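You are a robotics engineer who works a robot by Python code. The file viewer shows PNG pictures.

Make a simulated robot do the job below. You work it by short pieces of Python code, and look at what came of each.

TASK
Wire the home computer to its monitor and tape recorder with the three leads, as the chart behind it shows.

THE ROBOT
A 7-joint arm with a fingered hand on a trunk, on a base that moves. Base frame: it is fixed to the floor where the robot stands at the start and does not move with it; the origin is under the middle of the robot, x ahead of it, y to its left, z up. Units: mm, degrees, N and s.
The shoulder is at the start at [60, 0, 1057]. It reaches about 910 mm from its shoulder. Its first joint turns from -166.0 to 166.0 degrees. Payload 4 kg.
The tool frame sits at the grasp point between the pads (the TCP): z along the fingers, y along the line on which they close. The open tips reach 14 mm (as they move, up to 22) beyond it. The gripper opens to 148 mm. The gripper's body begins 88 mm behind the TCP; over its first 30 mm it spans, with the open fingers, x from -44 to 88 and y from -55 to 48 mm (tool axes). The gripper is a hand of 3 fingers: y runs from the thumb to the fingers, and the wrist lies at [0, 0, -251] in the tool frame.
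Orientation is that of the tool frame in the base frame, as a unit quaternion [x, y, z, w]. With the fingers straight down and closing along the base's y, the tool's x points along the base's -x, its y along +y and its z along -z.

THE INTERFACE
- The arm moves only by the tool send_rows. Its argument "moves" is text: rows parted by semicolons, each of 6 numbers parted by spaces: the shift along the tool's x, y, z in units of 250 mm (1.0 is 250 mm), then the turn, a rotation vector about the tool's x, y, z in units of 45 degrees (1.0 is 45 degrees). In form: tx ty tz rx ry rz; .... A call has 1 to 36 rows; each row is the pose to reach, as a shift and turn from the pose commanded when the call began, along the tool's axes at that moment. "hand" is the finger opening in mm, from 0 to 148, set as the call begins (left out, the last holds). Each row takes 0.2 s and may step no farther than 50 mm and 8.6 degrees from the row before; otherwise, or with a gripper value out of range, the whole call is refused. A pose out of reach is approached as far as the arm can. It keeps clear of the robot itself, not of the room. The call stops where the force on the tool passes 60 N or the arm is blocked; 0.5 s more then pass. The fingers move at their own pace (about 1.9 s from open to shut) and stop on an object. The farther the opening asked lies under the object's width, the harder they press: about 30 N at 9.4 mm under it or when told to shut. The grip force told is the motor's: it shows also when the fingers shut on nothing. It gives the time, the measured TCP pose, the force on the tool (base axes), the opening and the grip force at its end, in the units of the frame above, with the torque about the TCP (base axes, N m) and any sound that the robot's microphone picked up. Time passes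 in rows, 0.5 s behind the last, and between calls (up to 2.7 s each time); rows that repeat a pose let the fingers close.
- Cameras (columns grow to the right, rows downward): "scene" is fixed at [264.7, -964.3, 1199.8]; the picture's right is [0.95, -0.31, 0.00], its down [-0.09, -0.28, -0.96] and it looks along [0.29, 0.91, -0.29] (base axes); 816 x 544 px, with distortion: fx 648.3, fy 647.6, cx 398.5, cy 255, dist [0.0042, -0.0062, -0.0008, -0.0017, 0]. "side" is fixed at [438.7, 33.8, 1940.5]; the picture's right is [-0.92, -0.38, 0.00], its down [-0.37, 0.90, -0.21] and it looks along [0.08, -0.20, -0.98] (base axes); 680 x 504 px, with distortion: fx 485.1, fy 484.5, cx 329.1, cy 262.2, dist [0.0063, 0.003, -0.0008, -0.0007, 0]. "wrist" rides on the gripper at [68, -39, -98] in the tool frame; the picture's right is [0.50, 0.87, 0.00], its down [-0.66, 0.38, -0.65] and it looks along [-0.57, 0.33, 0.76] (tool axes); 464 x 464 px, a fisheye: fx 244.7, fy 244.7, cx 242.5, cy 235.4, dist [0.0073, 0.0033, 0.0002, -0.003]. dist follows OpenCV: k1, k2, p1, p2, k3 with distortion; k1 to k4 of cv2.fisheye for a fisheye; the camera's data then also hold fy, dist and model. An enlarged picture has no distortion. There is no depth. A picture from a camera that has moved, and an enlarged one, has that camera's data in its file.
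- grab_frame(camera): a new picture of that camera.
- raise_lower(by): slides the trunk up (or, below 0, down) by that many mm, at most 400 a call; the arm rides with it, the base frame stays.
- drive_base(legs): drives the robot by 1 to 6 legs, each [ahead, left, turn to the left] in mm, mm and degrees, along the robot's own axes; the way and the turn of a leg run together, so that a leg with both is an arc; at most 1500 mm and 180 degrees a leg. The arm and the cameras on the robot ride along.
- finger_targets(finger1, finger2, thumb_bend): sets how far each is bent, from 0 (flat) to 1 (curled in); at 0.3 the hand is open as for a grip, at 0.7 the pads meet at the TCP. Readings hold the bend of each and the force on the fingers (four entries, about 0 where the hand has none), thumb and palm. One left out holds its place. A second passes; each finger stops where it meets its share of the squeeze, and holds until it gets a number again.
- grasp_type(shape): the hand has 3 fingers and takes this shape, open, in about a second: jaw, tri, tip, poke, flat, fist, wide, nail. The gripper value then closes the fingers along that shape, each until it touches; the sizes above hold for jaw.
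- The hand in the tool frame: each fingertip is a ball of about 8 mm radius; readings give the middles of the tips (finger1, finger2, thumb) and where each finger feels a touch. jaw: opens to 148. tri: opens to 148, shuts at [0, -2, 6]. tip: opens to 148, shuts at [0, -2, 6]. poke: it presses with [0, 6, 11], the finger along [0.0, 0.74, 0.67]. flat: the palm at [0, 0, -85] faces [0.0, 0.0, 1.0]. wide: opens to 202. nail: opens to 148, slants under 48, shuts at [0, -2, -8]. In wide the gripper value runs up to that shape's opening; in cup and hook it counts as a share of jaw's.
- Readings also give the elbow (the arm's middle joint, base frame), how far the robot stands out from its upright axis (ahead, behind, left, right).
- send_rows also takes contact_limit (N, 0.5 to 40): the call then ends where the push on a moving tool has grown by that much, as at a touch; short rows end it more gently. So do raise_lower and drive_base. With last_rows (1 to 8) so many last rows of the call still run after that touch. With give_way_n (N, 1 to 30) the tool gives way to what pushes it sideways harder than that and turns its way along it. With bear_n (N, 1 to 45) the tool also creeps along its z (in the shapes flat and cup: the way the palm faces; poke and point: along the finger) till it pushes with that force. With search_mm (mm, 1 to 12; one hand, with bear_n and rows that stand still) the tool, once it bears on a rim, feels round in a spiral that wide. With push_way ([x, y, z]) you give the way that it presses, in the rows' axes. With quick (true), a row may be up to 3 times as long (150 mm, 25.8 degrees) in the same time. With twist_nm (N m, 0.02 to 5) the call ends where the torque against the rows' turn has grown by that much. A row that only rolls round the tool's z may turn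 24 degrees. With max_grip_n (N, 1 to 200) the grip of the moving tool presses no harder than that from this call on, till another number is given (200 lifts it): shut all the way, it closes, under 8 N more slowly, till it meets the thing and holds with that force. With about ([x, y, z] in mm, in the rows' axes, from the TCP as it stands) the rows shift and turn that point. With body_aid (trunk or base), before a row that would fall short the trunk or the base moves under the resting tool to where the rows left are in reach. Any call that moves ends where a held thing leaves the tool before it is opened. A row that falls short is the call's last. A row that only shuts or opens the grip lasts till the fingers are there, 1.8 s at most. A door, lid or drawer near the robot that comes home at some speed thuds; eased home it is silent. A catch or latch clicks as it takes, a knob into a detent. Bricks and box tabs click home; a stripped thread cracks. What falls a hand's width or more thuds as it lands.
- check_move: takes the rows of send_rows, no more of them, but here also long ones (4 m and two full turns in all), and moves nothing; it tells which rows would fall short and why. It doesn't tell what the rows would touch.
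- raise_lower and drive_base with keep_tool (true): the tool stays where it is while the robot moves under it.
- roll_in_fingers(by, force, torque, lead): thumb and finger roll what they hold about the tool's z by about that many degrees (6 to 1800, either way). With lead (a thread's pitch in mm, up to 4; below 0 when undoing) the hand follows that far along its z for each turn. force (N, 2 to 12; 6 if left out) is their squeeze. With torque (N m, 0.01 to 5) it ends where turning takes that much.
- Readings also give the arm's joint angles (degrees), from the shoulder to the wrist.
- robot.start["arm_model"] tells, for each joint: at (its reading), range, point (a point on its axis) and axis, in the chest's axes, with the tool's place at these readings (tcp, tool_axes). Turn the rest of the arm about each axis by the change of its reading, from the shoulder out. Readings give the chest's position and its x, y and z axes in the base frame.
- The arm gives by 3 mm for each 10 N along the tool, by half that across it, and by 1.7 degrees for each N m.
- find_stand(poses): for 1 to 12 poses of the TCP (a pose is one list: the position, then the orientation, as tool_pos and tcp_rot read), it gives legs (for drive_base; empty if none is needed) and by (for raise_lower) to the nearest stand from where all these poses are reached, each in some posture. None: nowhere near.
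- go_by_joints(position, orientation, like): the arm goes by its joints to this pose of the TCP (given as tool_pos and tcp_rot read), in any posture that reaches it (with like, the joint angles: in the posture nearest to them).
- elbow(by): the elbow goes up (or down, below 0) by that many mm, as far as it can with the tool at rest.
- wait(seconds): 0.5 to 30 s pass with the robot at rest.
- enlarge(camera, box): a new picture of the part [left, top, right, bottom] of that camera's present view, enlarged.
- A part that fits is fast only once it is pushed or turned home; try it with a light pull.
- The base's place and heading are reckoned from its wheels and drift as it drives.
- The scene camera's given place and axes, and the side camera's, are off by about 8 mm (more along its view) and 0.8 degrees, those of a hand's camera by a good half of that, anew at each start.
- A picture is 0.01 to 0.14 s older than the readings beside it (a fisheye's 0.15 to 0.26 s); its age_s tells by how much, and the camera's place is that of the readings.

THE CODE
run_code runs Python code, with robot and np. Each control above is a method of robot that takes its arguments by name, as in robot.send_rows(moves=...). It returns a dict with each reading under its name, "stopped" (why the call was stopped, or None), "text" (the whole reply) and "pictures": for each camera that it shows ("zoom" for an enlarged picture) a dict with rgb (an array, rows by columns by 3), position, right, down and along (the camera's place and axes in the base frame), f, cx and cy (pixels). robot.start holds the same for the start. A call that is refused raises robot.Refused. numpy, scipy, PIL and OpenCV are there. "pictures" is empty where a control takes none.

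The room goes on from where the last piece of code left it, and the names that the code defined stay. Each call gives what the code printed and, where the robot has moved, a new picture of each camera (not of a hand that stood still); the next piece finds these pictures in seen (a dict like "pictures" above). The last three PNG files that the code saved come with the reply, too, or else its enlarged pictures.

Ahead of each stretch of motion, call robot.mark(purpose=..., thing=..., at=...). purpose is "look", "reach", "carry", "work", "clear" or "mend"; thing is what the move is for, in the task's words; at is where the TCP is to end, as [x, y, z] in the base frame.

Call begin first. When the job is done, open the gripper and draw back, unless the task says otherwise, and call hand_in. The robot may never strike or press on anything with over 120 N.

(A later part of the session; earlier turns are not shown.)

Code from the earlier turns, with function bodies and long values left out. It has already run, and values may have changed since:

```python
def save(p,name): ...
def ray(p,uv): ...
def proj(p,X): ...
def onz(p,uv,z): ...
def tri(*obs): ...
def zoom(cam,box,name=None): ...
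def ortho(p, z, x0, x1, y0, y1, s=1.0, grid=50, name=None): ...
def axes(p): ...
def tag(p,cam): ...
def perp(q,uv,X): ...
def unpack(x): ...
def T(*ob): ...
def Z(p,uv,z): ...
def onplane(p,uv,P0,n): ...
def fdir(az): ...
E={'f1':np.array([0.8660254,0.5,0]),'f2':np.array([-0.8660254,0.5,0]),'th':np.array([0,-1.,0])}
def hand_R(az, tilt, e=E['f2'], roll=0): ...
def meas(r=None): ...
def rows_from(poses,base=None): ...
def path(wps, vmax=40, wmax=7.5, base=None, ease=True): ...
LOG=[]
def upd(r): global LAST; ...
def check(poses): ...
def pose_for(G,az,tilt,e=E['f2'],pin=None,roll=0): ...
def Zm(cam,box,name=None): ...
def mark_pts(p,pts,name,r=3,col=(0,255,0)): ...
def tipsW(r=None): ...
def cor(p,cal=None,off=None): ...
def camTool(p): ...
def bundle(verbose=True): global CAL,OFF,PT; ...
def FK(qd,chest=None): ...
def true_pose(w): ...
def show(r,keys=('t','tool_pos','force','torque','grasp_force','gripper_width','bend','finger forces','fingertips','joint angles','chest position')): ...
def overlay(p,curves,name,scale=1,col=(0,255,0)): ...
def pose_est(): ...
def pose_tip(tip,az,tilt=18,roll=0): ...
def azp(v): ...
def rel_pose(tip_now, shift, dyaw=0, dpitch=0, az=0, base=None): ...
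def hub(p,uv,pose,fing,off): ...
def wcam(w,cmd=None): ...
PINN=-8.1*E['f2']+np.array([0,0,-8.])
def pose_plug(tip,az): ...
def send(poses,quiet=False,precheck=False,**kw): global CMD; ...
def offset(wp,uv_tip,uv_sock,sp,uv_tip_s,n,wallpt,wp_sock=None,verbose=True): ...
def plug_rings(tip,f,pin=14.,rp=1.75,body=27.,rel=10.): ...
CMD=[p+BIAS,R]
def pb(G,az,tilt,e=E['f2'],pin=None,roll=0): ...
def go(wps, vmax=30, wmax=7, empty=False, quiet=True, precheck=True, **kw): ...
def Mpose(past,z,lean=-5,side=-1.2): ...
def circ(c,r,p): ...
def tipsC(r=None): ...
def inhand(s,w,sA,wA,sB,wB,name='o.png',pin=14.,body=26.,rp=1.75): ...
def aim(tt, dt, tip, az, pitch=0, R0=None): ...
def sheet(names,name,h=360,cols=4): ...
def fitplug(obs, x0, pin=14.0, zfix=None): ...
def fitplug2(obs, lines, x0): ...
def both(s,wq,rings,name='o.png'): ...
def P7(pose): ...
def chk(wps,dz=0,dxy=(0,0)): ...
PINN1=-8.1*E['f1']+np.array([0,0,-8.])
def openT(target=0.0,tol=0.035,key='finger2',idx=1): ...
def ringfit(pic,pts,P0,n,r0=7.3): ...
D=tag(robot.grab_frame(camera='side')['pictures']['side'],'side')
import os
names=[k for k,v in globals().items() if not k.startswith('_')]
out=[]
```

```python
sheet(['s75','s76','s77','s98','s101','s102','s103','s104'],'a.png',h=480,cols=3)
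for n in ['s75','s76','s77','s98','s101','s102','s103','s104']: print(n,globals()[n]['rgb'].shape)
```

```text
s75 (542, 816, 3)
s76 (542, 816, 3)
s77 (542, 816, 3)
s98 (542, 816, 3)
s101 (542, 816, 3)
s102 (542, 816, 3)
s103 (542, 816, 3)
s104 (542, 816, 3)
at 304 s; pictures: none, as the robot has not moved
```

View /workdir/runs/start0/a.png

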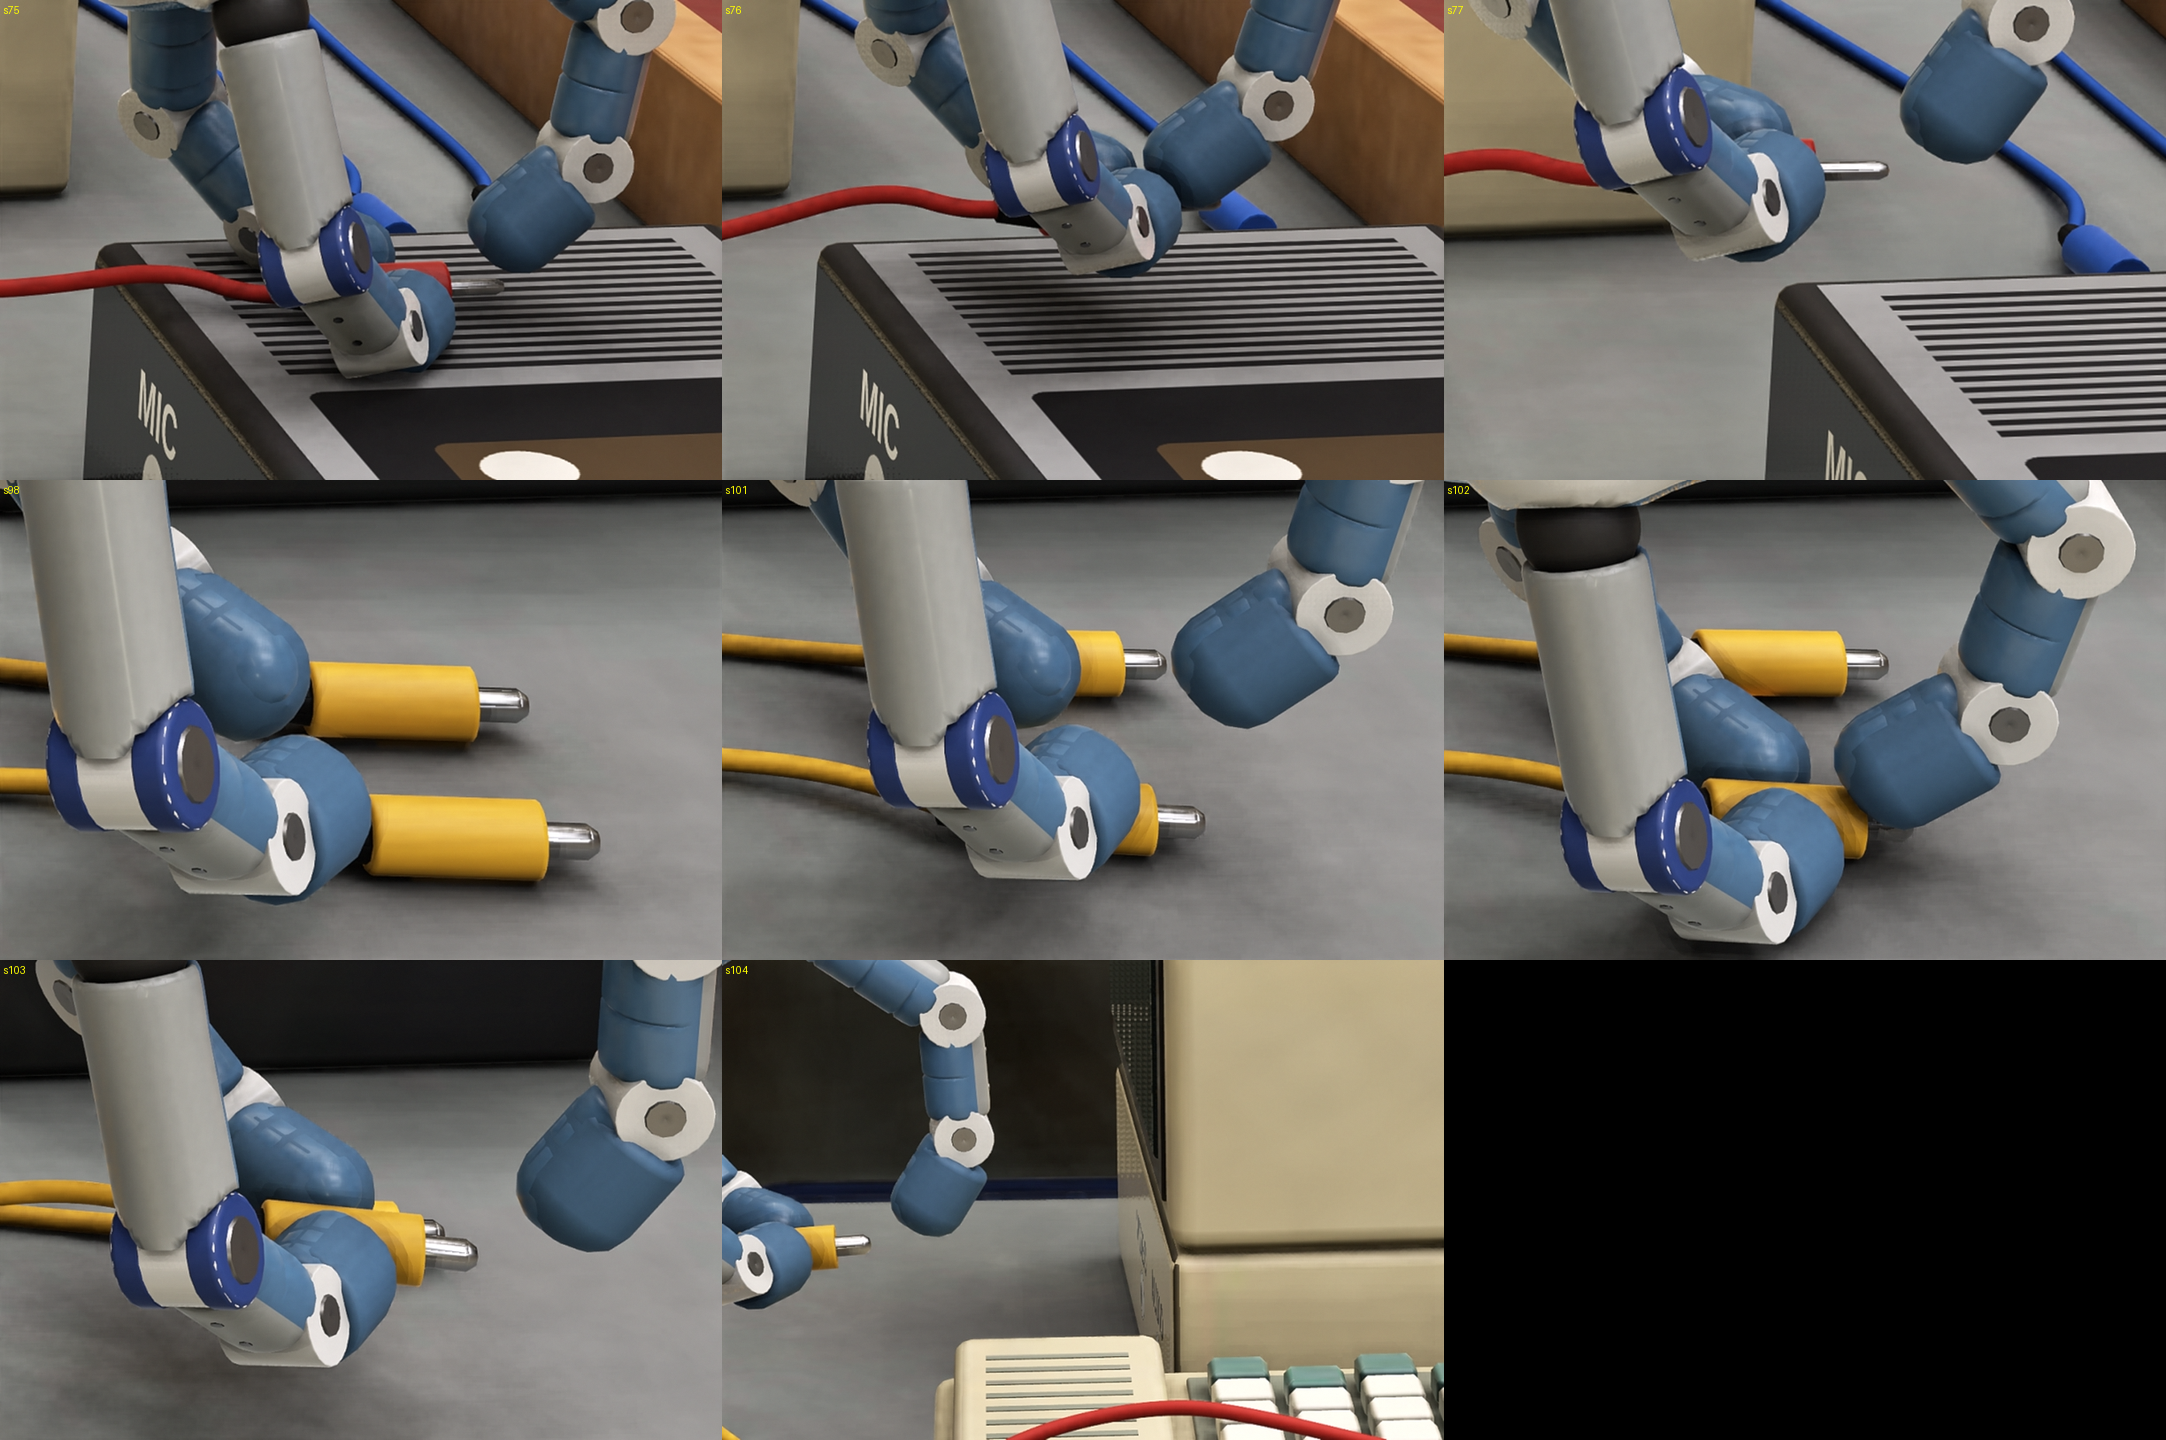

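```python
def rz(pic,uv,e=E['f2'],off=9):
    p,R=pic['tool']; n=R@np.cross([0,0,1],e); c=np.array(pic['position'])
    if (c-p)@n<0: n=-n
    X=onplane(pic,uv,p+off*n,n); x=R.T@(X-p); return np.round([x@e,x[2]],1)
k=542/480
for n,ox,oy,pts in [('s102',1444,480,[(2081,551),(2010,725),(1835,760),(1900,827),(2135,545)]),('s76',722,0,[(1276,104),(1144,150)]),('s104',722,960,[(953,1016),(963,1139),(935,1235),(892,1195)]),('s75',0,0,[(637,17),(598,169),(469,220)]),('s103',0,960,[(665,1118),(517,1190)])]:
    print(n,[rz(globals()[n],((u-ox)*k,(v-oy)*k)).tolist() for u,v in pts])
```

```text
s102 [[54.9, -39.0], [34.8, -11.3], [5.7, -14.6], [12.0, 1.6], [63.4, -37.1]]
s76 [[30.2, -13.6], [0.7, -16.4]]
s104 [[63.0, -40.9], [51.1, -9.3], [33.0, 11.5], [27.5, -3.6]]
s75 [[58.4, -40.5], [39.9, -12.0], [10.3, -13.7]]
s103 [[50.0, -13.4], [23.8, -8.7]]
at 304 s; pictures: none, as the robot has not moved
```

```python
for i,l in enumerate(LOG[:45]):
    if 'fingertips' in l:
        p,R=meas(l); print(i,l['t'],l.get('shape')[:4],l['bend'],l['finger forces'][:2],l['finger forces'][4],str(l['fingertips']).replace(' ',''),'z%.0f'%p[2],'t%.0f'%np.degrees(np.arccos(-R[2,2])),(l['stopped'] or '')[:45])
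sheet(['s2','s3','s4','s5','s8','s9','s11','s12','s20','s21','s22','s24','s25','s26','s27','s28'],'a.png',h=360,cols=4)
```

```text
0 0.9 wide [0.05, 0.05, 0.0] [0.0, 0.0] 0.1 [[95.5,55.2,-12.6],[-95.2,55.2,-11.1],[-0.5,-108.7,-13.0]] z1125 t0 
1 2.2 fing [0.52, 0.04, 0.32] [0.0, 0.0] 0.0 [[34.0,19.2,11.9],[-96.6,55.5,-11.3],[0.2,-46.7,13.7]] z1125 t0 
2 6.6 fing [0.62, 0.04, 0.62] [0.0, 0.0] 0.0 [[20.3,11.5,5.9],[-96.6,55.5,-11.3],[0.0,-22.4,6.0]] z910 t20 
3 8.1 fing [0.62, 0.04, 0.62] [0.0, 0.0] 0.1 [[20.3,11.5,5.9],[-96.6,55.5,-11.3],[0.0,-22.4,6.0]] z845 t20 
4 9.8 fing [0.62, 0.04, 0.62] [0.0, 0.0] 2.0 [[20.3,11.5,5.9],[-96.6,55.5,-11.3],[0.0,-22.4,6.0]] z840 t20 stopped in row 6: the force on the tool chang
5 11.0 fing [0.69, 0.04, 0.7] [5.2, 0.0] 5.5 [[5.7,6.7,6.5],[-96.6,55.5,-11.3],[0.2,-13.1,7.1]] z841 t20 
6 11.5 fing [0.69, 0.04, 0.7] [5.3, 0.0] 5.6 [[5.7,6.7,6.5],[-96.6,55.5,-11.3],[-0.3,-13.1,8.1]] z839 t20 
7 12.8 fing [0.69, 0.04, 0.7] [5.0, 0.1] 4.7 [[6.6,5.1,5.6],[-96.6,55.5,-11.3],[-0.3,-13.1,8.1]] z859 t20 
8 13.7 fing [0.71, 0.04, 0.77] [0.1, 0.0] 0.0 [[2.9,9.4,4.6],[-96.6,55.5,-11.3],[0.7,0.3,0.5]] z859 t20 
9 14.6 fing [0.64, 0.04, 0.64] [0.0, 0.1] 0.0 [[15.7,8.8,5.8],[-96.6,55.5,-11.3],[0.2,-19.1,6.4]] z859 t20 
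10 15.9 fing [0.64, 0.04, 0.64] [0.1, 0.0] 0.1 [[15.7,8.8,5.8],[-96.6,55.5,-11.3],[0.2,-19.1,6.4]] z848 t18 
11 18.1 fing [0.64, 0.04, 0.64] [0.1, 0.1] 4.0 [[16.2,9.4,6.6],[-96.6,55.5,-11.3],[0.2,-19.1,6.4]] z839 t18 stopped in row 8: the force on the tool chang
12 19.2 fing [0.68, 0.04, 0.7] [10.3, 0.0] 17.1 [[8.6,5.6,7.4],[-96.6,55.5,-11.3],[-0.1,-12.3,9.3]] z840 t18 
13 20.5 fing [0.69, 0.04, 0.7] [9.2, 0.0] 9.4 [[8.5,2.4,7.6],[-96.6,55.5,-11.3],[0.4,-15.0,10.8]] z863 t18 
14 22.0 fing [0.69, 0.04, 0.7] [9.3, 0.0] 9.4 [[8.5,2.4,7.6],[-96.6,55.5,-11.3],[0.4,-15.0,10.8]] z862 t18 
15 26.3 fing [0.69, 0.04, 0.7] [9.7, 0.1] 9.5 [[9.2,1.6,6.9],[-96.6,55.5,-11.3],[0.4,-15.0,10.8]] z919 t18 
16 27.7 fing [0.69, 0.04, 0.7] [10.4, 0.0] 9.6 [[9.2,1.6,6.9],[-96.6,55.5,-11.3],[0.4,-15.0,10.8]] z892 t18 
17 29.7 fing [0.7, 0.04, 0.7] [0.1, 0.0] 0.0 [[7.3,4.8,5.7],[-96.6,55.5,-11.3],[0.5,-7.3,6.9]] z872 t18 stopped in row 4: the held thing left the too
18 33.9 fing [0.7, 0.04, 0.7] [0.0, 0.1] 0.0 [[8.1,4.4,5.8],[-96.6,55.5,-11.3],[0.5,-7.3,6.9]] z860 t18 
19 34.7 fing [0.64, 0.04, 0.64] [0.1, 0.0] 0.0 [[16.4,10.5,5.6],[-96.6,55.5,-11.3],[0.6,-18.8,5.6]] z861 t18 
20 35.8 fing [0.64, 0.04, 0.64] [0.0, 0.1] 0.0 [[16.4,10.5,5.6],[-96.6,55.5,-11.3],[0.6,-18.8,5.6]] z843 t18 
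21 37.9 fing [0.64, 0.04, 0.64] [3.8, 0.0] 0.0 [[15.9,8.9,5.8],[-96.6,55.5,-11.3],[-0.3,-20.2,6.0]] z839 t18 stopped in row 8: the force on the tool chang
22 39.2 fing [0.65, 0.04, 0.69] [11.3, 0.1] 6.1 [[11.6,10.2,7.8],[-96.6,55.5,-11.3],[0.3,-6.3,3.2]] z840 t18 
23 40.7 fing [0.65, 0.04, 0.64] [7.2, 0.0] 0.1 [[10.7,9.0,8.3],[-96.6,55.5,-11.3],[0.5,-15.9,4.3]] z841 t18 
24 41.8 fing [0.66, 0.04, 0.64] [0.0, 0.0] 0.1 [[8.4,10.7,7.5],[-96.6,55.5,-11.3],[-0.9,-17.7,4.3]] z841 t18 
25 42.8 fing [0.6, 0.04, 0.6] [0.0, 0.1] 0.0 [[23.0,12.7,6.0],[-96.6,55.5,-11.3],[0.7,-25.4,6.3]] z841 t18 
26 43.7 fing [0.64, 0.04, 0.64] [0.1, 0.0] 0.1 [[15.7,8.8,7.1],[-96.6,55.5,-11.3],[0.3,-19.1,5.7]] z841 t18 
27 45.6 fing [0.64, 0.04, 0.64] [0.1, 0.0] 2.0 [[17.4,9.8,6.2],[-96.6,55.5,-11.3],[0.3,-19.1,5.7]] z839 t18 stopped in row 7: the force on the tool chang
28 46.7 fing [0.68, 0.04, 0.7] [6.8, 0.0] 9.1 [[10.7,6.0,5.7],[-96.6,55.5,-11.3],[-0.4,-12.1,7.6]] z840 t18 
29 47.9 fing [0.68, 0.04, 0.7] [0.0, 0.0] 0.0 [[9.8,5.5,5.9],[-96.6,55.5,-11.3],[-0.3,-7.2,6.8]] z851 t18 stopped in row 3: the held thing left the too
30 48.9 fing [0.68, 0.04, 0.7] [0.0, 0.0] 0.0 [[9.8,5.5,5.9],[-96.6,55.5,-11.3],[-0.3,-7.2,6.8]] z870 t18 
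31 49.8 nail [0.31, 0.29, 0.31] [0.1, 0.0] 0.0 [[70.0,40.9,6.8],[-72.5,42.6,5.8],[0.3,-81.1,7.5]] z870 t18 
32 53.7 nail [0.69, 0.69, 0.57] [0.0, 0.0] 0.0 [[17.1,9.9,-8.0],[-16.3,10.0,-7.7],[0.0,-19.5,-8.1]] z863 t18 
33 55.0 nail [0.69, 0.69, 0.57] [0.0, 0.0] 0.0 [[17.1,9.9,-8.0],[-16.3,10.0,-7.7],[0.0,-19.5,-8.1]] z831 t24 
34 56.6 nail [0.69, 0.69, 0.57] [0.2, 0.0] 0.8 [[17.1,9.9,-8.0],[-16.3,10.0,-7.7],[0.0,-19.5,-8.1]] z826 t24 stopped in row 6: the force on the tool chang
35 58.8 nail [0.73, 0.74, 0.6] [8.0, 6.1] 8.0 [[10.3,6.6,-8.1],[-9.1,5.3,-8.9],[0.8,-12.8,-7.7]] z824 t24 
36 59.7 nail [0.72, 0.74, 0.6] [8.1, 5.0] 7.8 [[10.3,6.6,-8.1],[-9.1,5.3,-8.9],[0.8,-12.8,-7.7]] z835 t24 
37 61.0 fing [0.73, 0.63, 0.61] [8.1, 0.2] 8.0 [[8.1,7.9,-8.3],[-21.6,12.9,-1.9],[-0.2,-13.5,-9.2]] z835 t24 
38 63.7 fing [0.73, 0.6, 0.61] [8.1, 0.0] 8.0 [[8.1,7.9,-8.3],[-25.7,15.2,-1.1],[-0.2,-13.5,-9.2]] z866 t24 
39 65.0 fing [0.73, 0.47, 0.61] [7.8, 0.0] 8.1 [[8.1,7.9,-8.3],[-44.1,24.9,3.7],[-0.2,-13.5,-9.2]] z866 t24 
40 66.1 fing [0.73, 0.37, 0.62] [7.9, 0.1] 8.2 [[8.1,7.9,-8.3],[-59.3,35.5,2.2],[-0.2,-13.5,-9.2]] z866 t24 
41 67.2 fing [0.73, 0.29, 0.61] [8.8, 0.1] 8.6 [[7.9,7.8,-7.8],[-73.1,41.3,-2.9],[-0.4,-11.6,-9.1]] z866 t24 
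42 68.2 fing [0.73, 0.24, 0.6] [8.9, 0.0] 8.5 [[7.9,7.8,-7.8],[-77.1,43.5,-3.6],[-0.4,-11.6,-9.1]] z866 t24 
43 69.2 fing [0.73, 0.18, 0.95] [8.8, 0.0] 8.3 [[9.0,8.5,-8.1],[-84.4,47.7,-5.1],[-0.4,-11.6,-9.1]] z866 t24 
44 70.1 fing [0.73, 0.13, 0.98] [8.8, 0.0] 8.1 [[9.0,8.5,-8.1],[-88.0,51.1,-7.3],[-0.4,-11.6,-9.1]] z866 t24
at 304 s; pictures: none, as the robot has not moved
```

View /workdir/runs/start0/a.png

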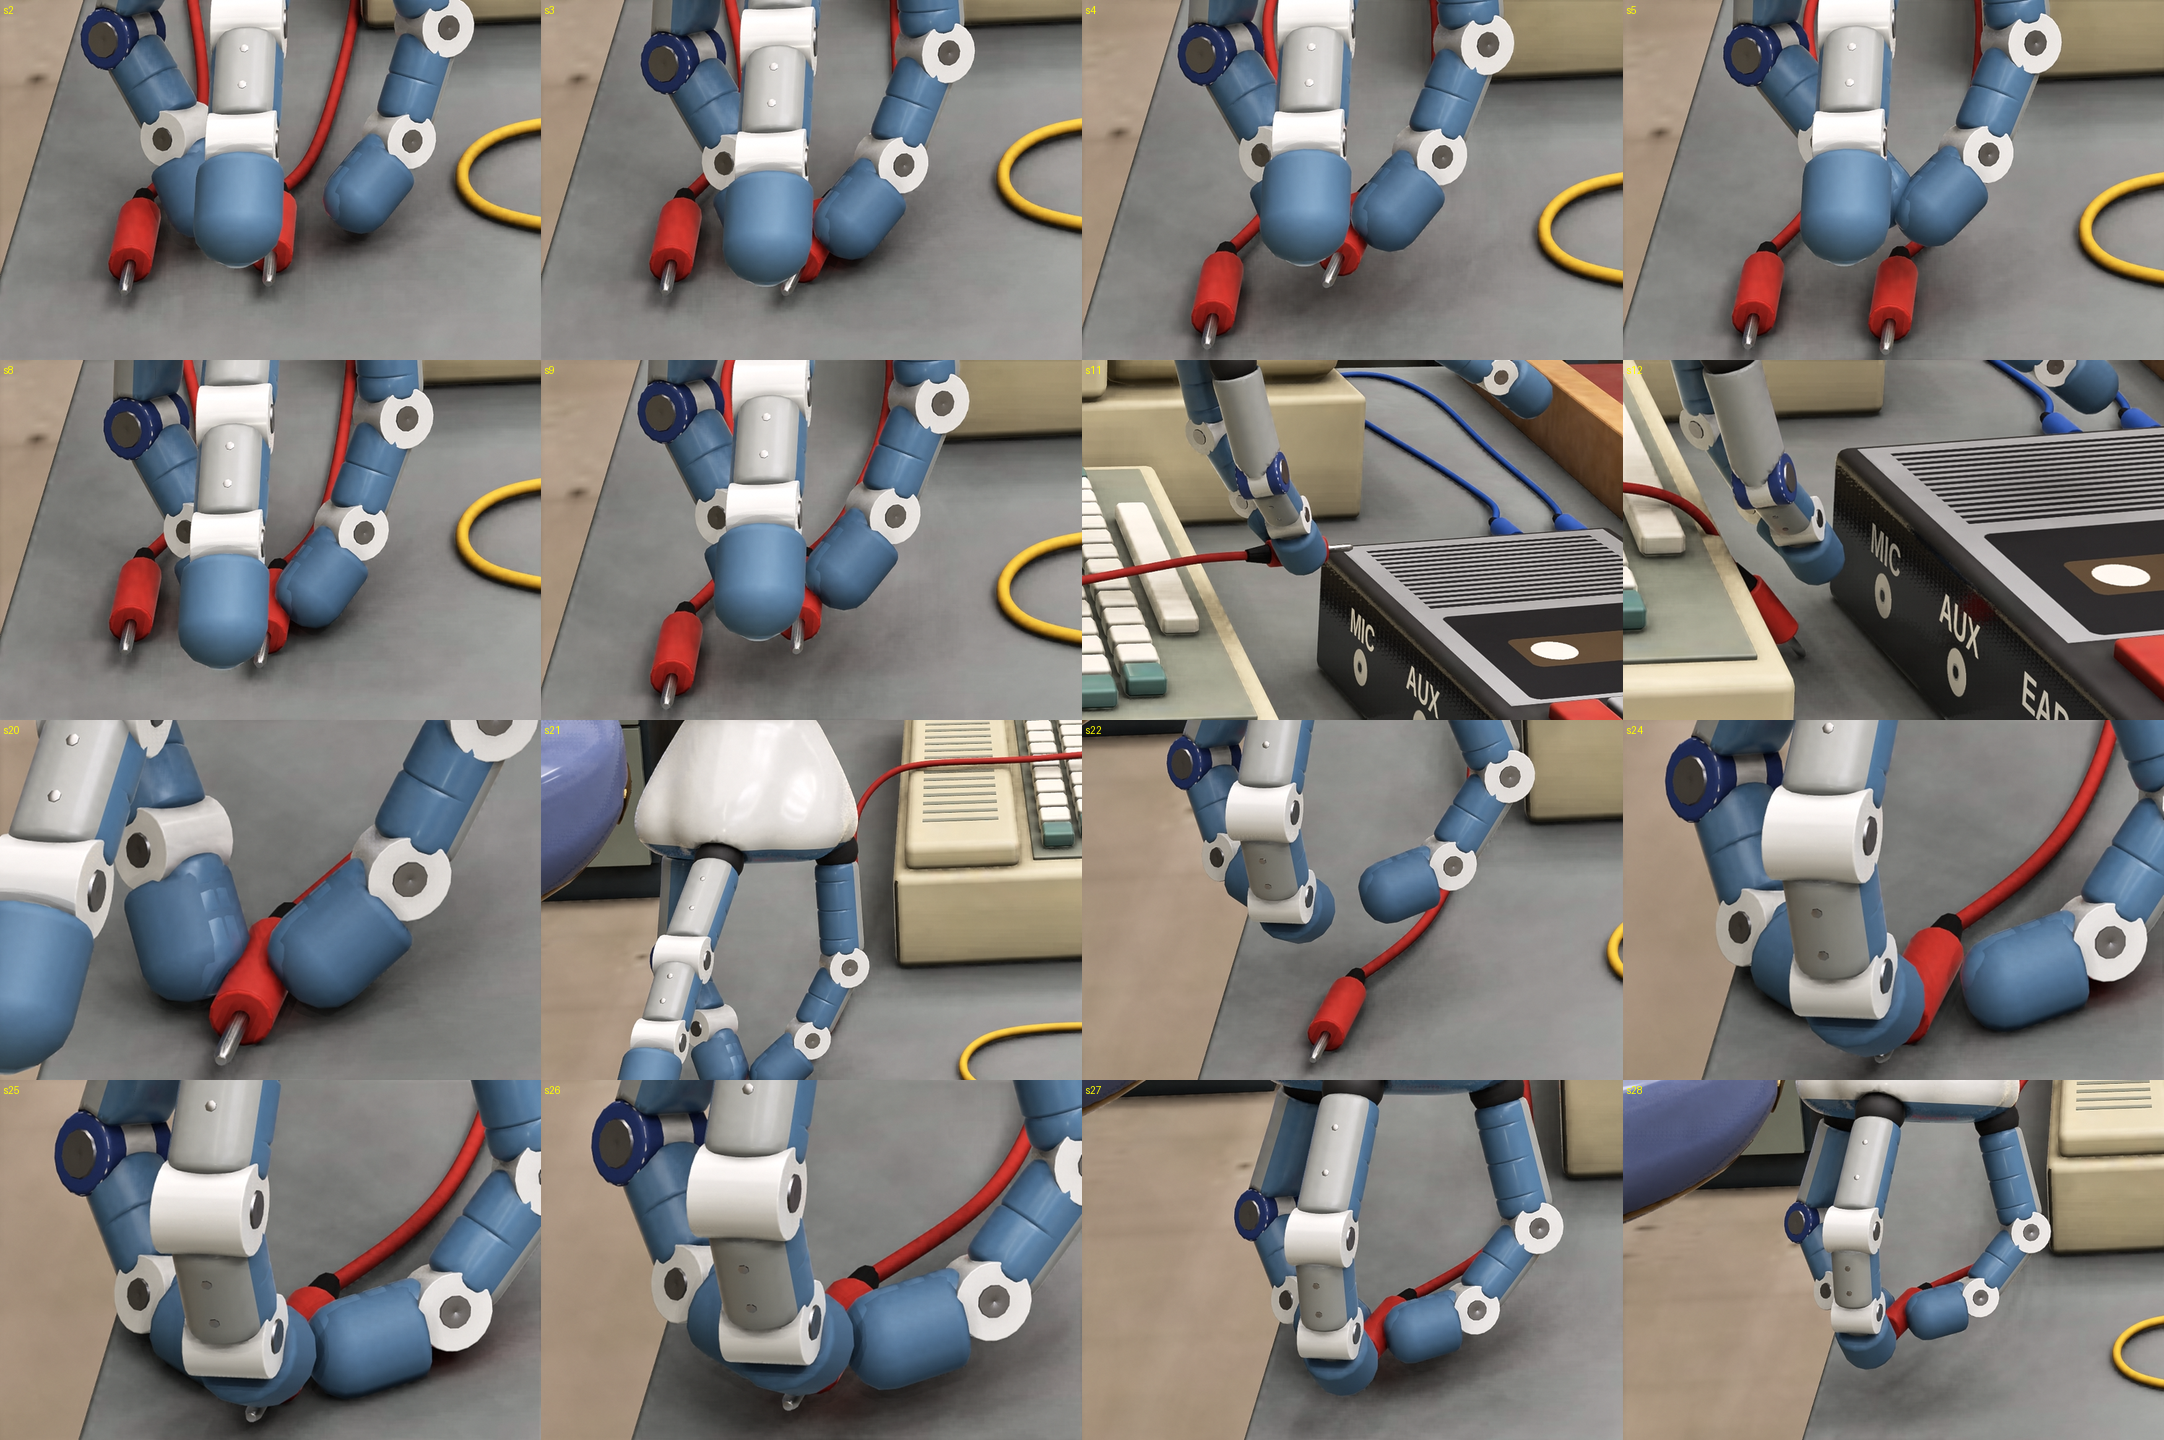

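```python
s205=Zm('scene',[500,350,600,417]); d205=Zm('side',[280,140,370,207])
sheet(['s205','d205'],'a.png',h=680,cols=2); print(s205['rgb'].shape,d205['rgb'].shape)
```

```text
(542, 816, 3) (507, 680, 3)
at 304 s; pictures: a.png
```

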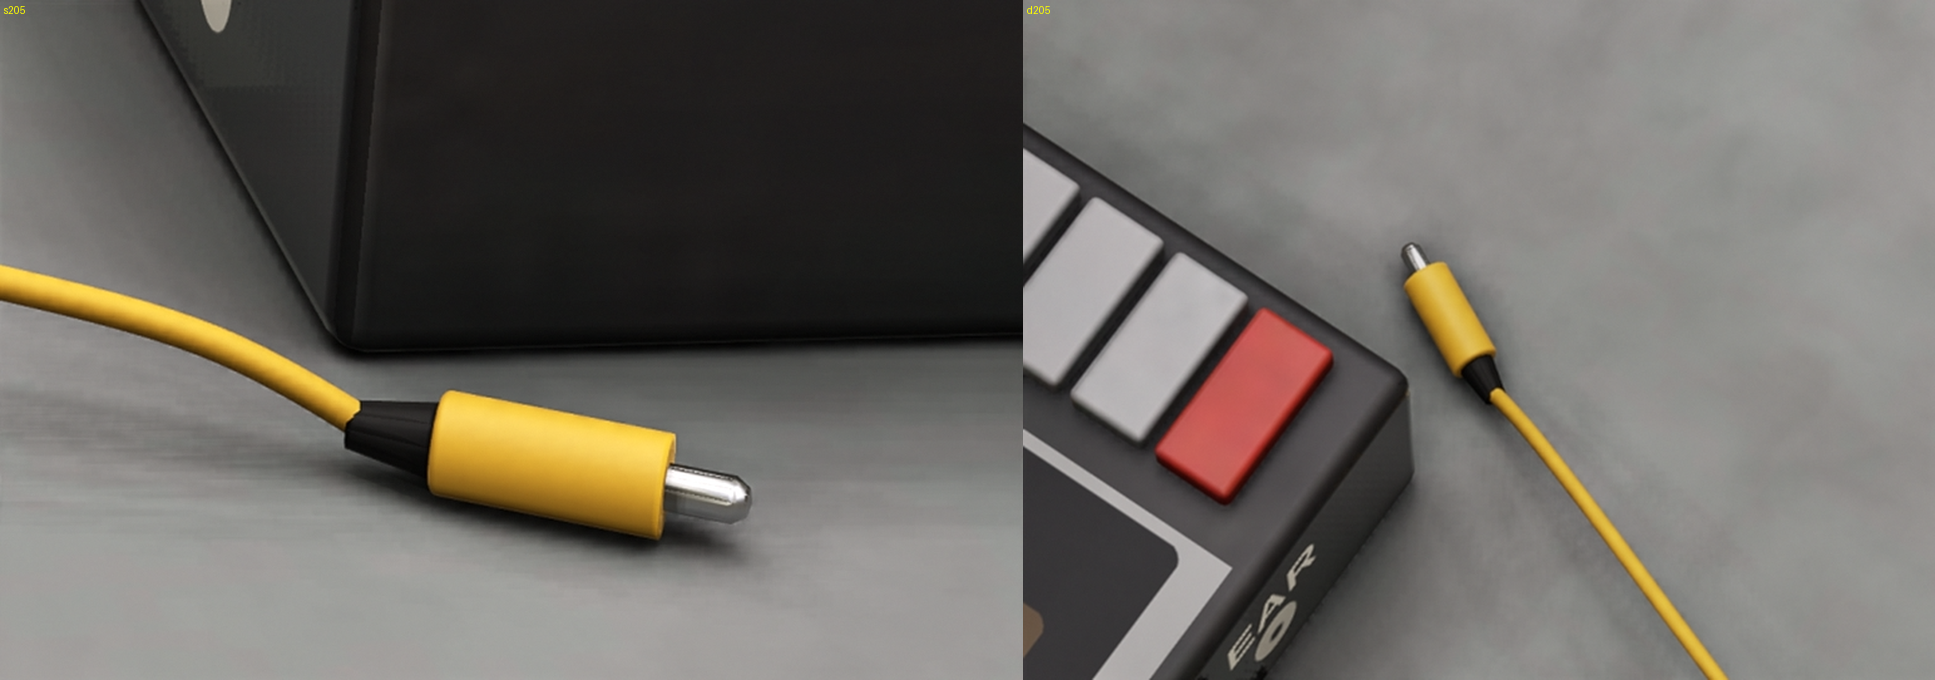

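```python
ks=542/680; kd=507/680
def S_(u,v): return (u*ks,v*ks)
def D_(u,v): return ((u-1023)*kd,v*kd)
print('tip',T((s205,S_(751,499)),(d205,D_(1409,243))))
print('face',T((s205,S_(668,486)),(d205,D_(1424,272))))
print('rear',T((s205,S_(437,443)),(d205,D_(1477,363))))
print('rel',T((s205,S_(352,425)),(d205,D_(1496,395))))
print('Z tip',Z(d205,D_(1409,243),826),Z(d205,D_(1496,395),826),Z(s205,S_(751,499),826),Z(s205,S_(352,425),826))
print('rec corner bottom',Z(s205,S_(340,351),820),Z(d205,D_(1415,478),820),' top',Z(d205,D_(1409,378),880),Z(d205,D_(1023,123),880), 'edge', Z(s205,S_(1020,335),820),Z(s205,S_(135,0),820))
print('EAR',Z(d205,D_(1276,632),841.2))
print('cord',T((s205,S_(0,283)),(d205,D_(1585,505))))
for uvv in [(337,215),(408,261),(247,346),(320,397)]: print(Z(D,uvv,862))
```

```text
tip (array([ 654.6, -406.1,  826.6]), array([0.2, 0.2]))
face (array([ 648. , -400.4,  826.2]), array([0.7, 0.7]))
rear (array([ 627.6, -383.9,  825.5]), array([0.2, 0.2]))
rel (array([ 620.1, -377.9,  825.7]), array([0.3, 0.3]))
Z tip [ 654.9 -406.4  826. ] [ 620.3 -377.9  826. ] [ 654.9 -405.3  826. ] [ 619.4 -378.3  826. ]
rec corner bottom [ 632.3 -353.   820. ] [ 631.4 -353.   820. ]  top [ 631.6 -354.1  880. ] [ 739.4 -378.8  880. ] edge [ 713.5 -371.5  820. ] [ 652.  -261.1  820. ]
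EAR [ 643.4 -297.6  841.2]
cord (array([ 586.9, -355.3,  837.1]), array([1.4, 1.4]))
[ 558.1 -290.7  862. ]
[ 366.5 -249.6  862. ]
[628.3  64.3 862. ]
[437.9 103.8 862. ]
at 304 s; pictures: none, as the robot has not moved
```

```python
import re,ast
for i,l in enumerate(LOG):
    m=re.search(r'touch: (.*)',l['text'])
    if m and (i<40 or i in(75,86,87,88,95,96,102,103,104,105,114,115,116,149,150,151,152,160,164,165)):
        tc=ast.literal_eval(re.sub(r'-(?=[,\]])','None',m.group(1)))
        p,R=meas(l); s=''
        for k,(key,t) in enumerate(zip(['f1','f2','th'],tc)):
            if t is not None:
                e=E[key]; d=np.array(t)-np.array(l['fingertips'][k]); s+=' %s: r%.1f l%.1f z%.1f (up%.1f)'%(key,d@e,d@np.cross([0,0,1],e),d[2],(R@d)[2])
        print(i,l['t'],l['shape'][:4],'w',l['gripper_width'],s)
```

```text
4 9.8 fing w 24.2  th: r1.3 l4.8 z9.0 (up-10.1)
5 11.0 fing w 5.2  f1: r-3.1 l-4.2 z4.1 (up-4.6) th: r-5.2 l1.9 z4.2 (up-3.6)
6 11.5 fing w 5.2  f1: r-2.0 l-4.2 z4.5 (up-5.1) th: r-5.4 l2.2 z2.8 (up-2.4)
7 12.8 fing w 5.2  f1: r-3.1 l-3.6 z5.3 (up-5.5) th: r-5.0 l3.0 z3.1 (up-2.9)
11 18.1 fing w 18.7  th: r1.6 l4.7 z8.6 (up-9.7)
12 19.2 fing w 4.7  f1: r-2.6 l-1.9 z2.6 (up-2.6) th: r-2.2 l2.9 z2.9 (up-3.2)
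13 20.5 fing w 4.5  f1: r-1.5 l-4.1 z5.4 (up-6.0) th: r-4.4 l1.9 z0.5 (up-0.3)
14 22.0 fing w 4.5  f1: r-1.7 l-4.3 z5.7 (up-6.3) th: r-4.4 l2.9 z-0.1 (up0.0)
15 26.3 fing w 4.4  f1: r-1.4 l-2.6 z6.2 (up-6.4) th: r-3.7 l2.6 z1.2 (up-1.2)
16 27.7 fing w 4.4  f1: r-1.8 l-4.6 z7.1 (up-7.7) th: r-3.4 l2.6 z0.9 (up-1.0)
21 37.9 fing w 18.1  f1: r-1.0 l-5.0 z8.3 (up-8.9)
22 39.2 fing w 4.6  f1: r-3.0 l-4.5 z6.9 (up-7.1) th: r-2.0 l4.3 z7.3 (up-7.9)
23 40.7 fing w 13.5  f1: r-0.2 l-5.1 z9.5 (up-10.3)
27 45.6 fing w 17.7  th: r0.9 l4.6 z9.5 (up-10.4)
28 46.7 fing w 5.9  f1: r-4.0 l-2.8 z2.1 (up-2.1) th: r-2.9 l4.8 z3.2 (up-3.9)
34 56.6 nail w 23.7  th: r3.6 l5.1 z7.1 (up-9.0)
35 58.8 nail w 9.2  f1: r-5.0 l-3.0 z5.0 (up-4.6) f2: r-6.3 l0.2 z2.9 (up-5.2) th: r-2.8 l2.7 z3.2 (up-3.3)
36 59.7 nail w 8.8  f1: r-4.6 l-3.8 z5.0 (up-5.0) f2: r-6.6 l0.4 z2.8 (up-5.2) th: r-3.5 l2.6 z3.4 (up-3.3)
37 61.0 fing w 7.0  f1: r-4.0 l-4.6 z3.6 (up-4.1) th: r-5.3 l3.6 z4.1 (up-3.9)
38 63.7 fing w 7.0  f1: r-4.1 l-4.2 z3.0 (up-3.4) th: r-5.9 l2.9 z2.6 (up-2.2)
39 65.0 fing w 7.1  f1: r-3.2 l-4.8 z3.0 (up-3.8) th: r-5.2 l2.7 z4.1 (up-3.6)
75 122.3 fing w 103.3  f1: r-5.1 l2.8 z-2.2 (up2.1) f2: r-4.2 l-2.2 z-2.1 (up2.0)
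86 144.2 fing w 6.6  f1: r-2.1 l-0.9 z0.7 (up-0.7) th: r-4.9 l2.5 z-0.2 (up0.2)
87 145.9 fing w 7.5  f1: r-4.2 l-2.5 z-1.1 (up1.1) th: r-4.5 l2.6 z-0.4 (up0.4)
88 146.7 fing w 7.4  f1: r-4.6 l-0.6 z-3.1 (up3.2) th: r-5.9 l2.4 z-1.4 (up1.4)
95 159.6 fing w 7.6  f1: r-4.0 l-4.9 z0.3 (up-1.0) th: r-5.1 l4.1 z0.4 (up-0.7)
96 163.0 fing w 7.5  f1: r-3.0 l-4.0 z1.1 (up-2.0) th: r-5.2 l3.8 z2.2 (up-2.2)
102 174.5 nail w 9.6  f1: r-4.7 l-4.1 z3.9 (up-4.1) f2: r-6.4 l0.5 z1.6 (up-4.1) th: r-4.9 l2.8 z4.2 (up-3.8)
103 176.0 nail w 8.1  f1: r-4.7 l-2.9 z4.7 (up-4.4) f2: r-4.9 l-0.4 z2.6 (up-4.3) th: r-4.8 l4.1 z2.9 (up-3.1)
104 177.3 fing w 7.4  f1: r-3.1 l-3.8 z4.3 (up-4.6) th: r-4.2 l3.9 z2.3 (up-2.6)
105 180.2 fing w 7.5  f1: r-3.2 l-4.3 z4.3 (up-4.8) th: r-4.4 l3.6 z2.8 (up-2.9)
114 189.4 fing w 6.9  f1: r-4.5 l-4.1 z2.5 (up-2.8) th: r-4.7 l2.8 z1.9 (up-1.8)
115 193.2 fing w 6.5  f1: r-4.3 l-2.8 z2.1 (up-2.1) th: r-4.4 l2.7 z3.0 (up-2.8)
116 194.8 fing w 6.5  f1: r-3.8 l-2.6 z2.7 (up-2.6) th: r-3.7 l2.2 z2.9 (up-2.6)
149 250.7 nail w 12.7  f1: r-4.0 l-3.3 z5.5 (up-5.4) f2: r-4.9 l0.2 z4.9 (up-6.4) th: r-5.5 l4.3 z5.0 (up-5.0)
150 252.0 fing w 7.8  f1: r-3.6 l-3.6 z4.3 (up-4.5) th: r-5.1 l4.5 z3.6 (up-3.9)
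151 253.7 fing w 7.8  f1: r-4.7 l-5.1 z3.8 (up-4.3) th: r-6.4 l4.3 z2.7 (up-2.7)
152 259.5 fing w 7.5  f1: r-4.8 l-3.9 z3.9 (up-4.0) th: r-5.9 l3.6 z3.5 (up-3.2)
160 267.7 fing w 6.8  f1: r-4.0 l-2.5 z3.0 (up-2.8) th: r-4.3 l3.3 z1.6 (up-1.7)
164 274.2 fing w 6.8  f1: r-3.4 l-3.0 z2.2 (up-2.4) th: r-4.7 l3.6 z3.0 (up-3.0)
165 276.8 fing w 6.7  f1: r-4.0 l-3.7 z2.8 (up-3.0) th: r-4.3 l4.0 z2.8 (up-3.1)
at 304 s; pictures: none, as the robot has not moved
```

```python
def rz2(pic,uv,e,off):
    p,R=pic['tool']; n=R@np.cross([0,0,1],e); c=np.array(pic['position'])
    if (c-p)@n<0: n=-n
    X=onplane(pic,uv,p+off*n,n); x=R.T@(X-p); return np.round([x@e,x[2]],1).tolist(), round(float(abs(n@(c-p))/np.linalg.norm(c-p)),2)
for n,ox,oy,pts in [('s102',1444,480,[(1690,835),(1777,893)]),('s103',0,960,[(244,1248),(330,1314)]),('s76',722,0,[(1088,158),(1143,222)]),('s77',1444,0,[(1693,117),(1771,198)])]:
    for off in (9,11): print(n,off,[rz2(globals()[n],((u-ox)*k,(v-oy)*k),E['th'],off) for u,v in pts])
wn=[n for n in names if isinstance(globals()[n],dict) and 'rgb' in globals()[n] and globals()[n].get('cam')=='wrist' and 'tool' in globals()[n]]
print([(n,np.round(globals()[n]['tool'][0]).astype(int).tolist()) for n in wn[-30:]])
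sheet(['w103','w104','w105','w107','w108','w109'],'a.png',h=560,cols=3)
```

```text
s102 9 [([31.3, 36.6], 0.4), ([-6.8, 92.8], 0.4)]
s102 11 [([34.8, 33.4], 0.4), ([-3.1, 89.2], 0.4)]
s103 9 [([26.7, 24.9], 0.4), ([-10.1, 79.7], 0.4)]
s103 11 [([30.3, 21.8], 0.4), ([-6.2, 76.3], 0.4)]
s76 9 [([-106.8, 83.7], 0.29), ([-156.0, 146.3], 0.29)]
s76 11 [([-99.8, 80.0], 0.29), ([-148.6, 142.1], 0.29)]
s77 9 [([-14.9, 18.4], 0.35), ([-55.4, 73.6], 0.35)]
s77 11 [([-9.8, 16.0], 0.35), ([-50.0, 70.8], 0.35)]
[('w92', [643, -153, 851]), ('w93', [639, -150, 854]), ('w94', [647, -151, 853]), ('w98', [632, -466, 843]), ('w99', [652, -471, 827]), ('w100', [652, -470, 829]), ('w101', [654, -477, 842]), ('w102', [650, -477, 825]), ('w103', [647, -478, 852]), ('w104', [386, 59, 923]), ('w105', [386, 59, 923]), ('w106', [386, 59, 923]), ('w107', [386, 59, 923]), ('w108', [396, 57, 845]), ('w109', [402, 57, 841]), ('w110', [412, 54, 842]), ('w111', [410, 56, 841]), ('w112', [395, 58, 854]), ('w113', [399, 55, 856]), ('w114', [392, 58, 852]), ('w115', [389, 59, 852]), ('w116', [389, 55, 851]), ('w117', [396, 52, 849]), ('w118', [393, 58, 847]), ('w119', [394, 57, 848]), ('w120', [412, 56, 855]), ('w200', [412, 56, 855]), ('w201', [414, 58, 855]), ('w202', [407, 57, 854]), ('w203', [405, 57, 854])]
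at 304 s; pictures: a.png
```

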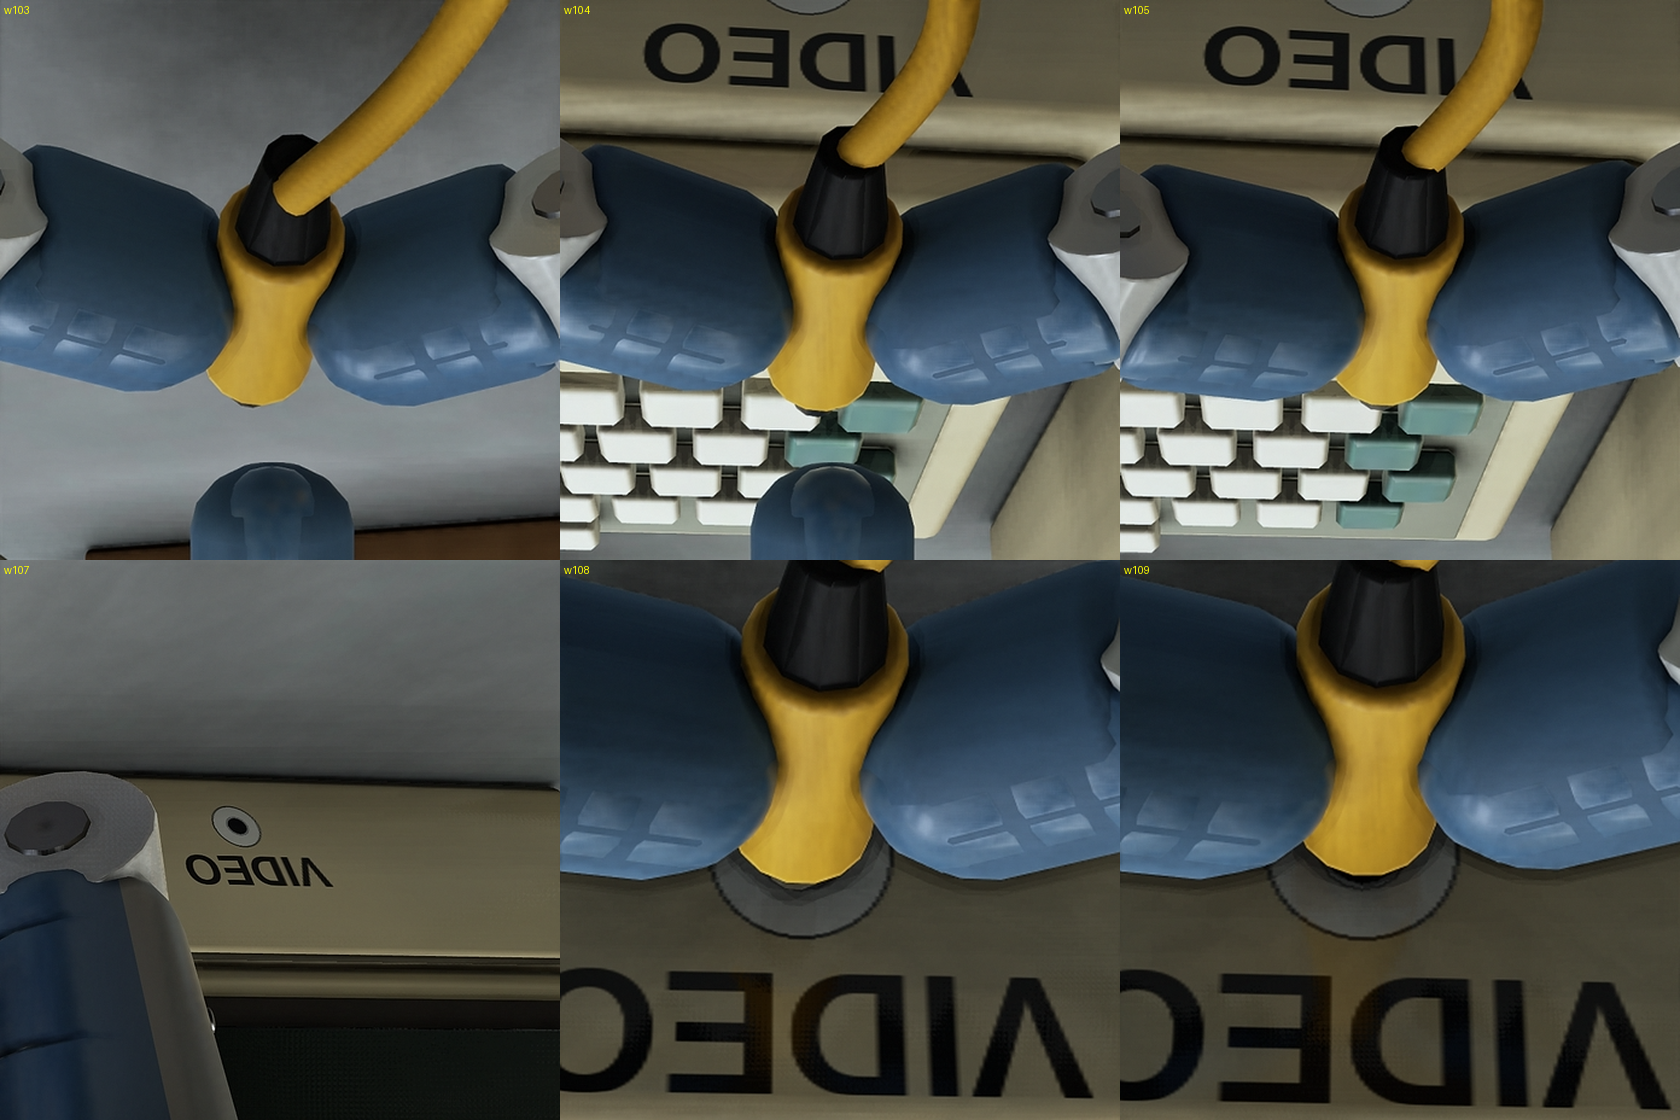

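View /workdir/runs/start0/a.png

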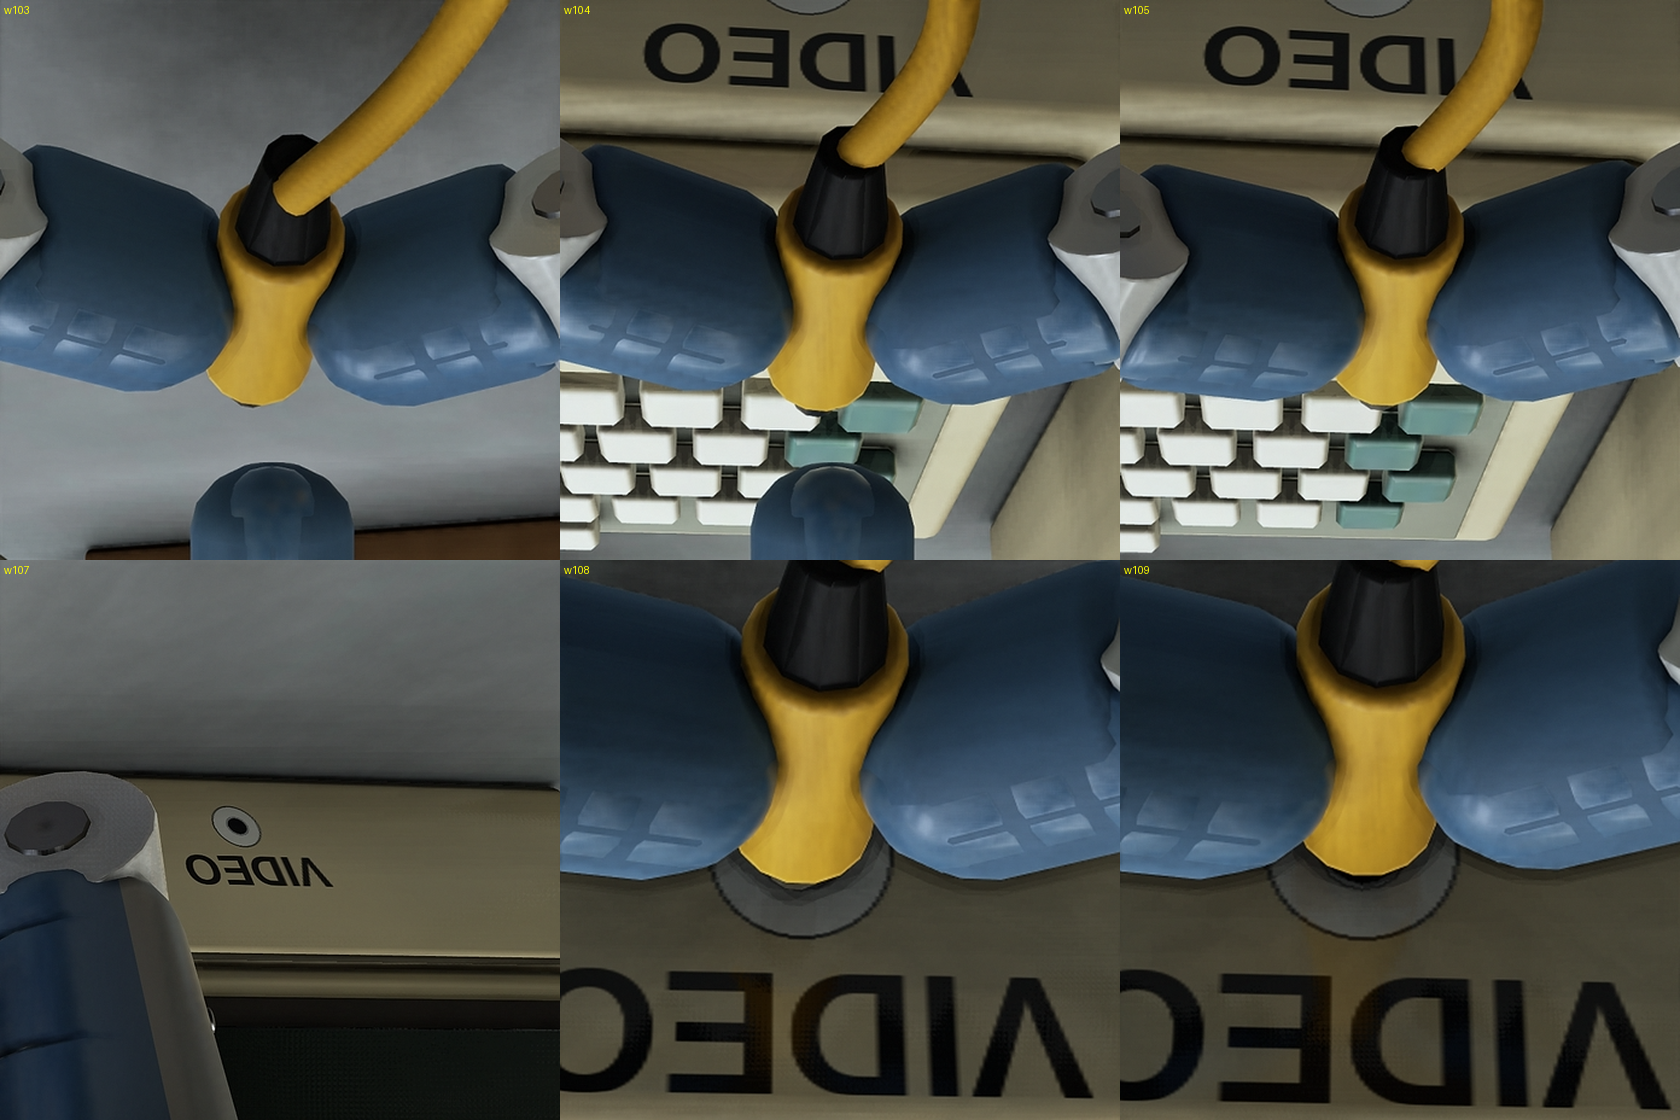

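```python
e1=E['f1']
def pb1(G,az,tilt,roll=0,pin=None): return pb(G,az,tilt,e=e1,pin=PINN1 if pin is None else pin,roll=roll)
print(CMD[0]-meas()[0])
p0,R0=CMD[0].copy(),CMD[1].copy()
up1=(p0+np.array([6,0,62.]),R0)
Gc=np.array([590,-357.5,839.5])
wps=[pb((450,10,985),-50,18,pin=PINN),pb((520,-160,1000),-105,12,pin=PINN),pb1((580,-335,950),-30,20),pb1(Gc+[0,0,38],-34,24)]
print(robot.check_move(moves=rows_from([up1]+wps+[pb1(Gc,-34,24)]))['text'][:600])
print(len(path(wps,vmax=45,wmax=8,base=up1)))
```

```text
[1.16 3.13 2.38]
every row is in reach
fingertips at the last pose, as now bent (base frame): [[620.0, -380.0, 840.0], [504.0, -412.0, 823.0], [603.0, -341.0, 825.0]]
22
at 304 s; pictures: scene, wrist, side
```

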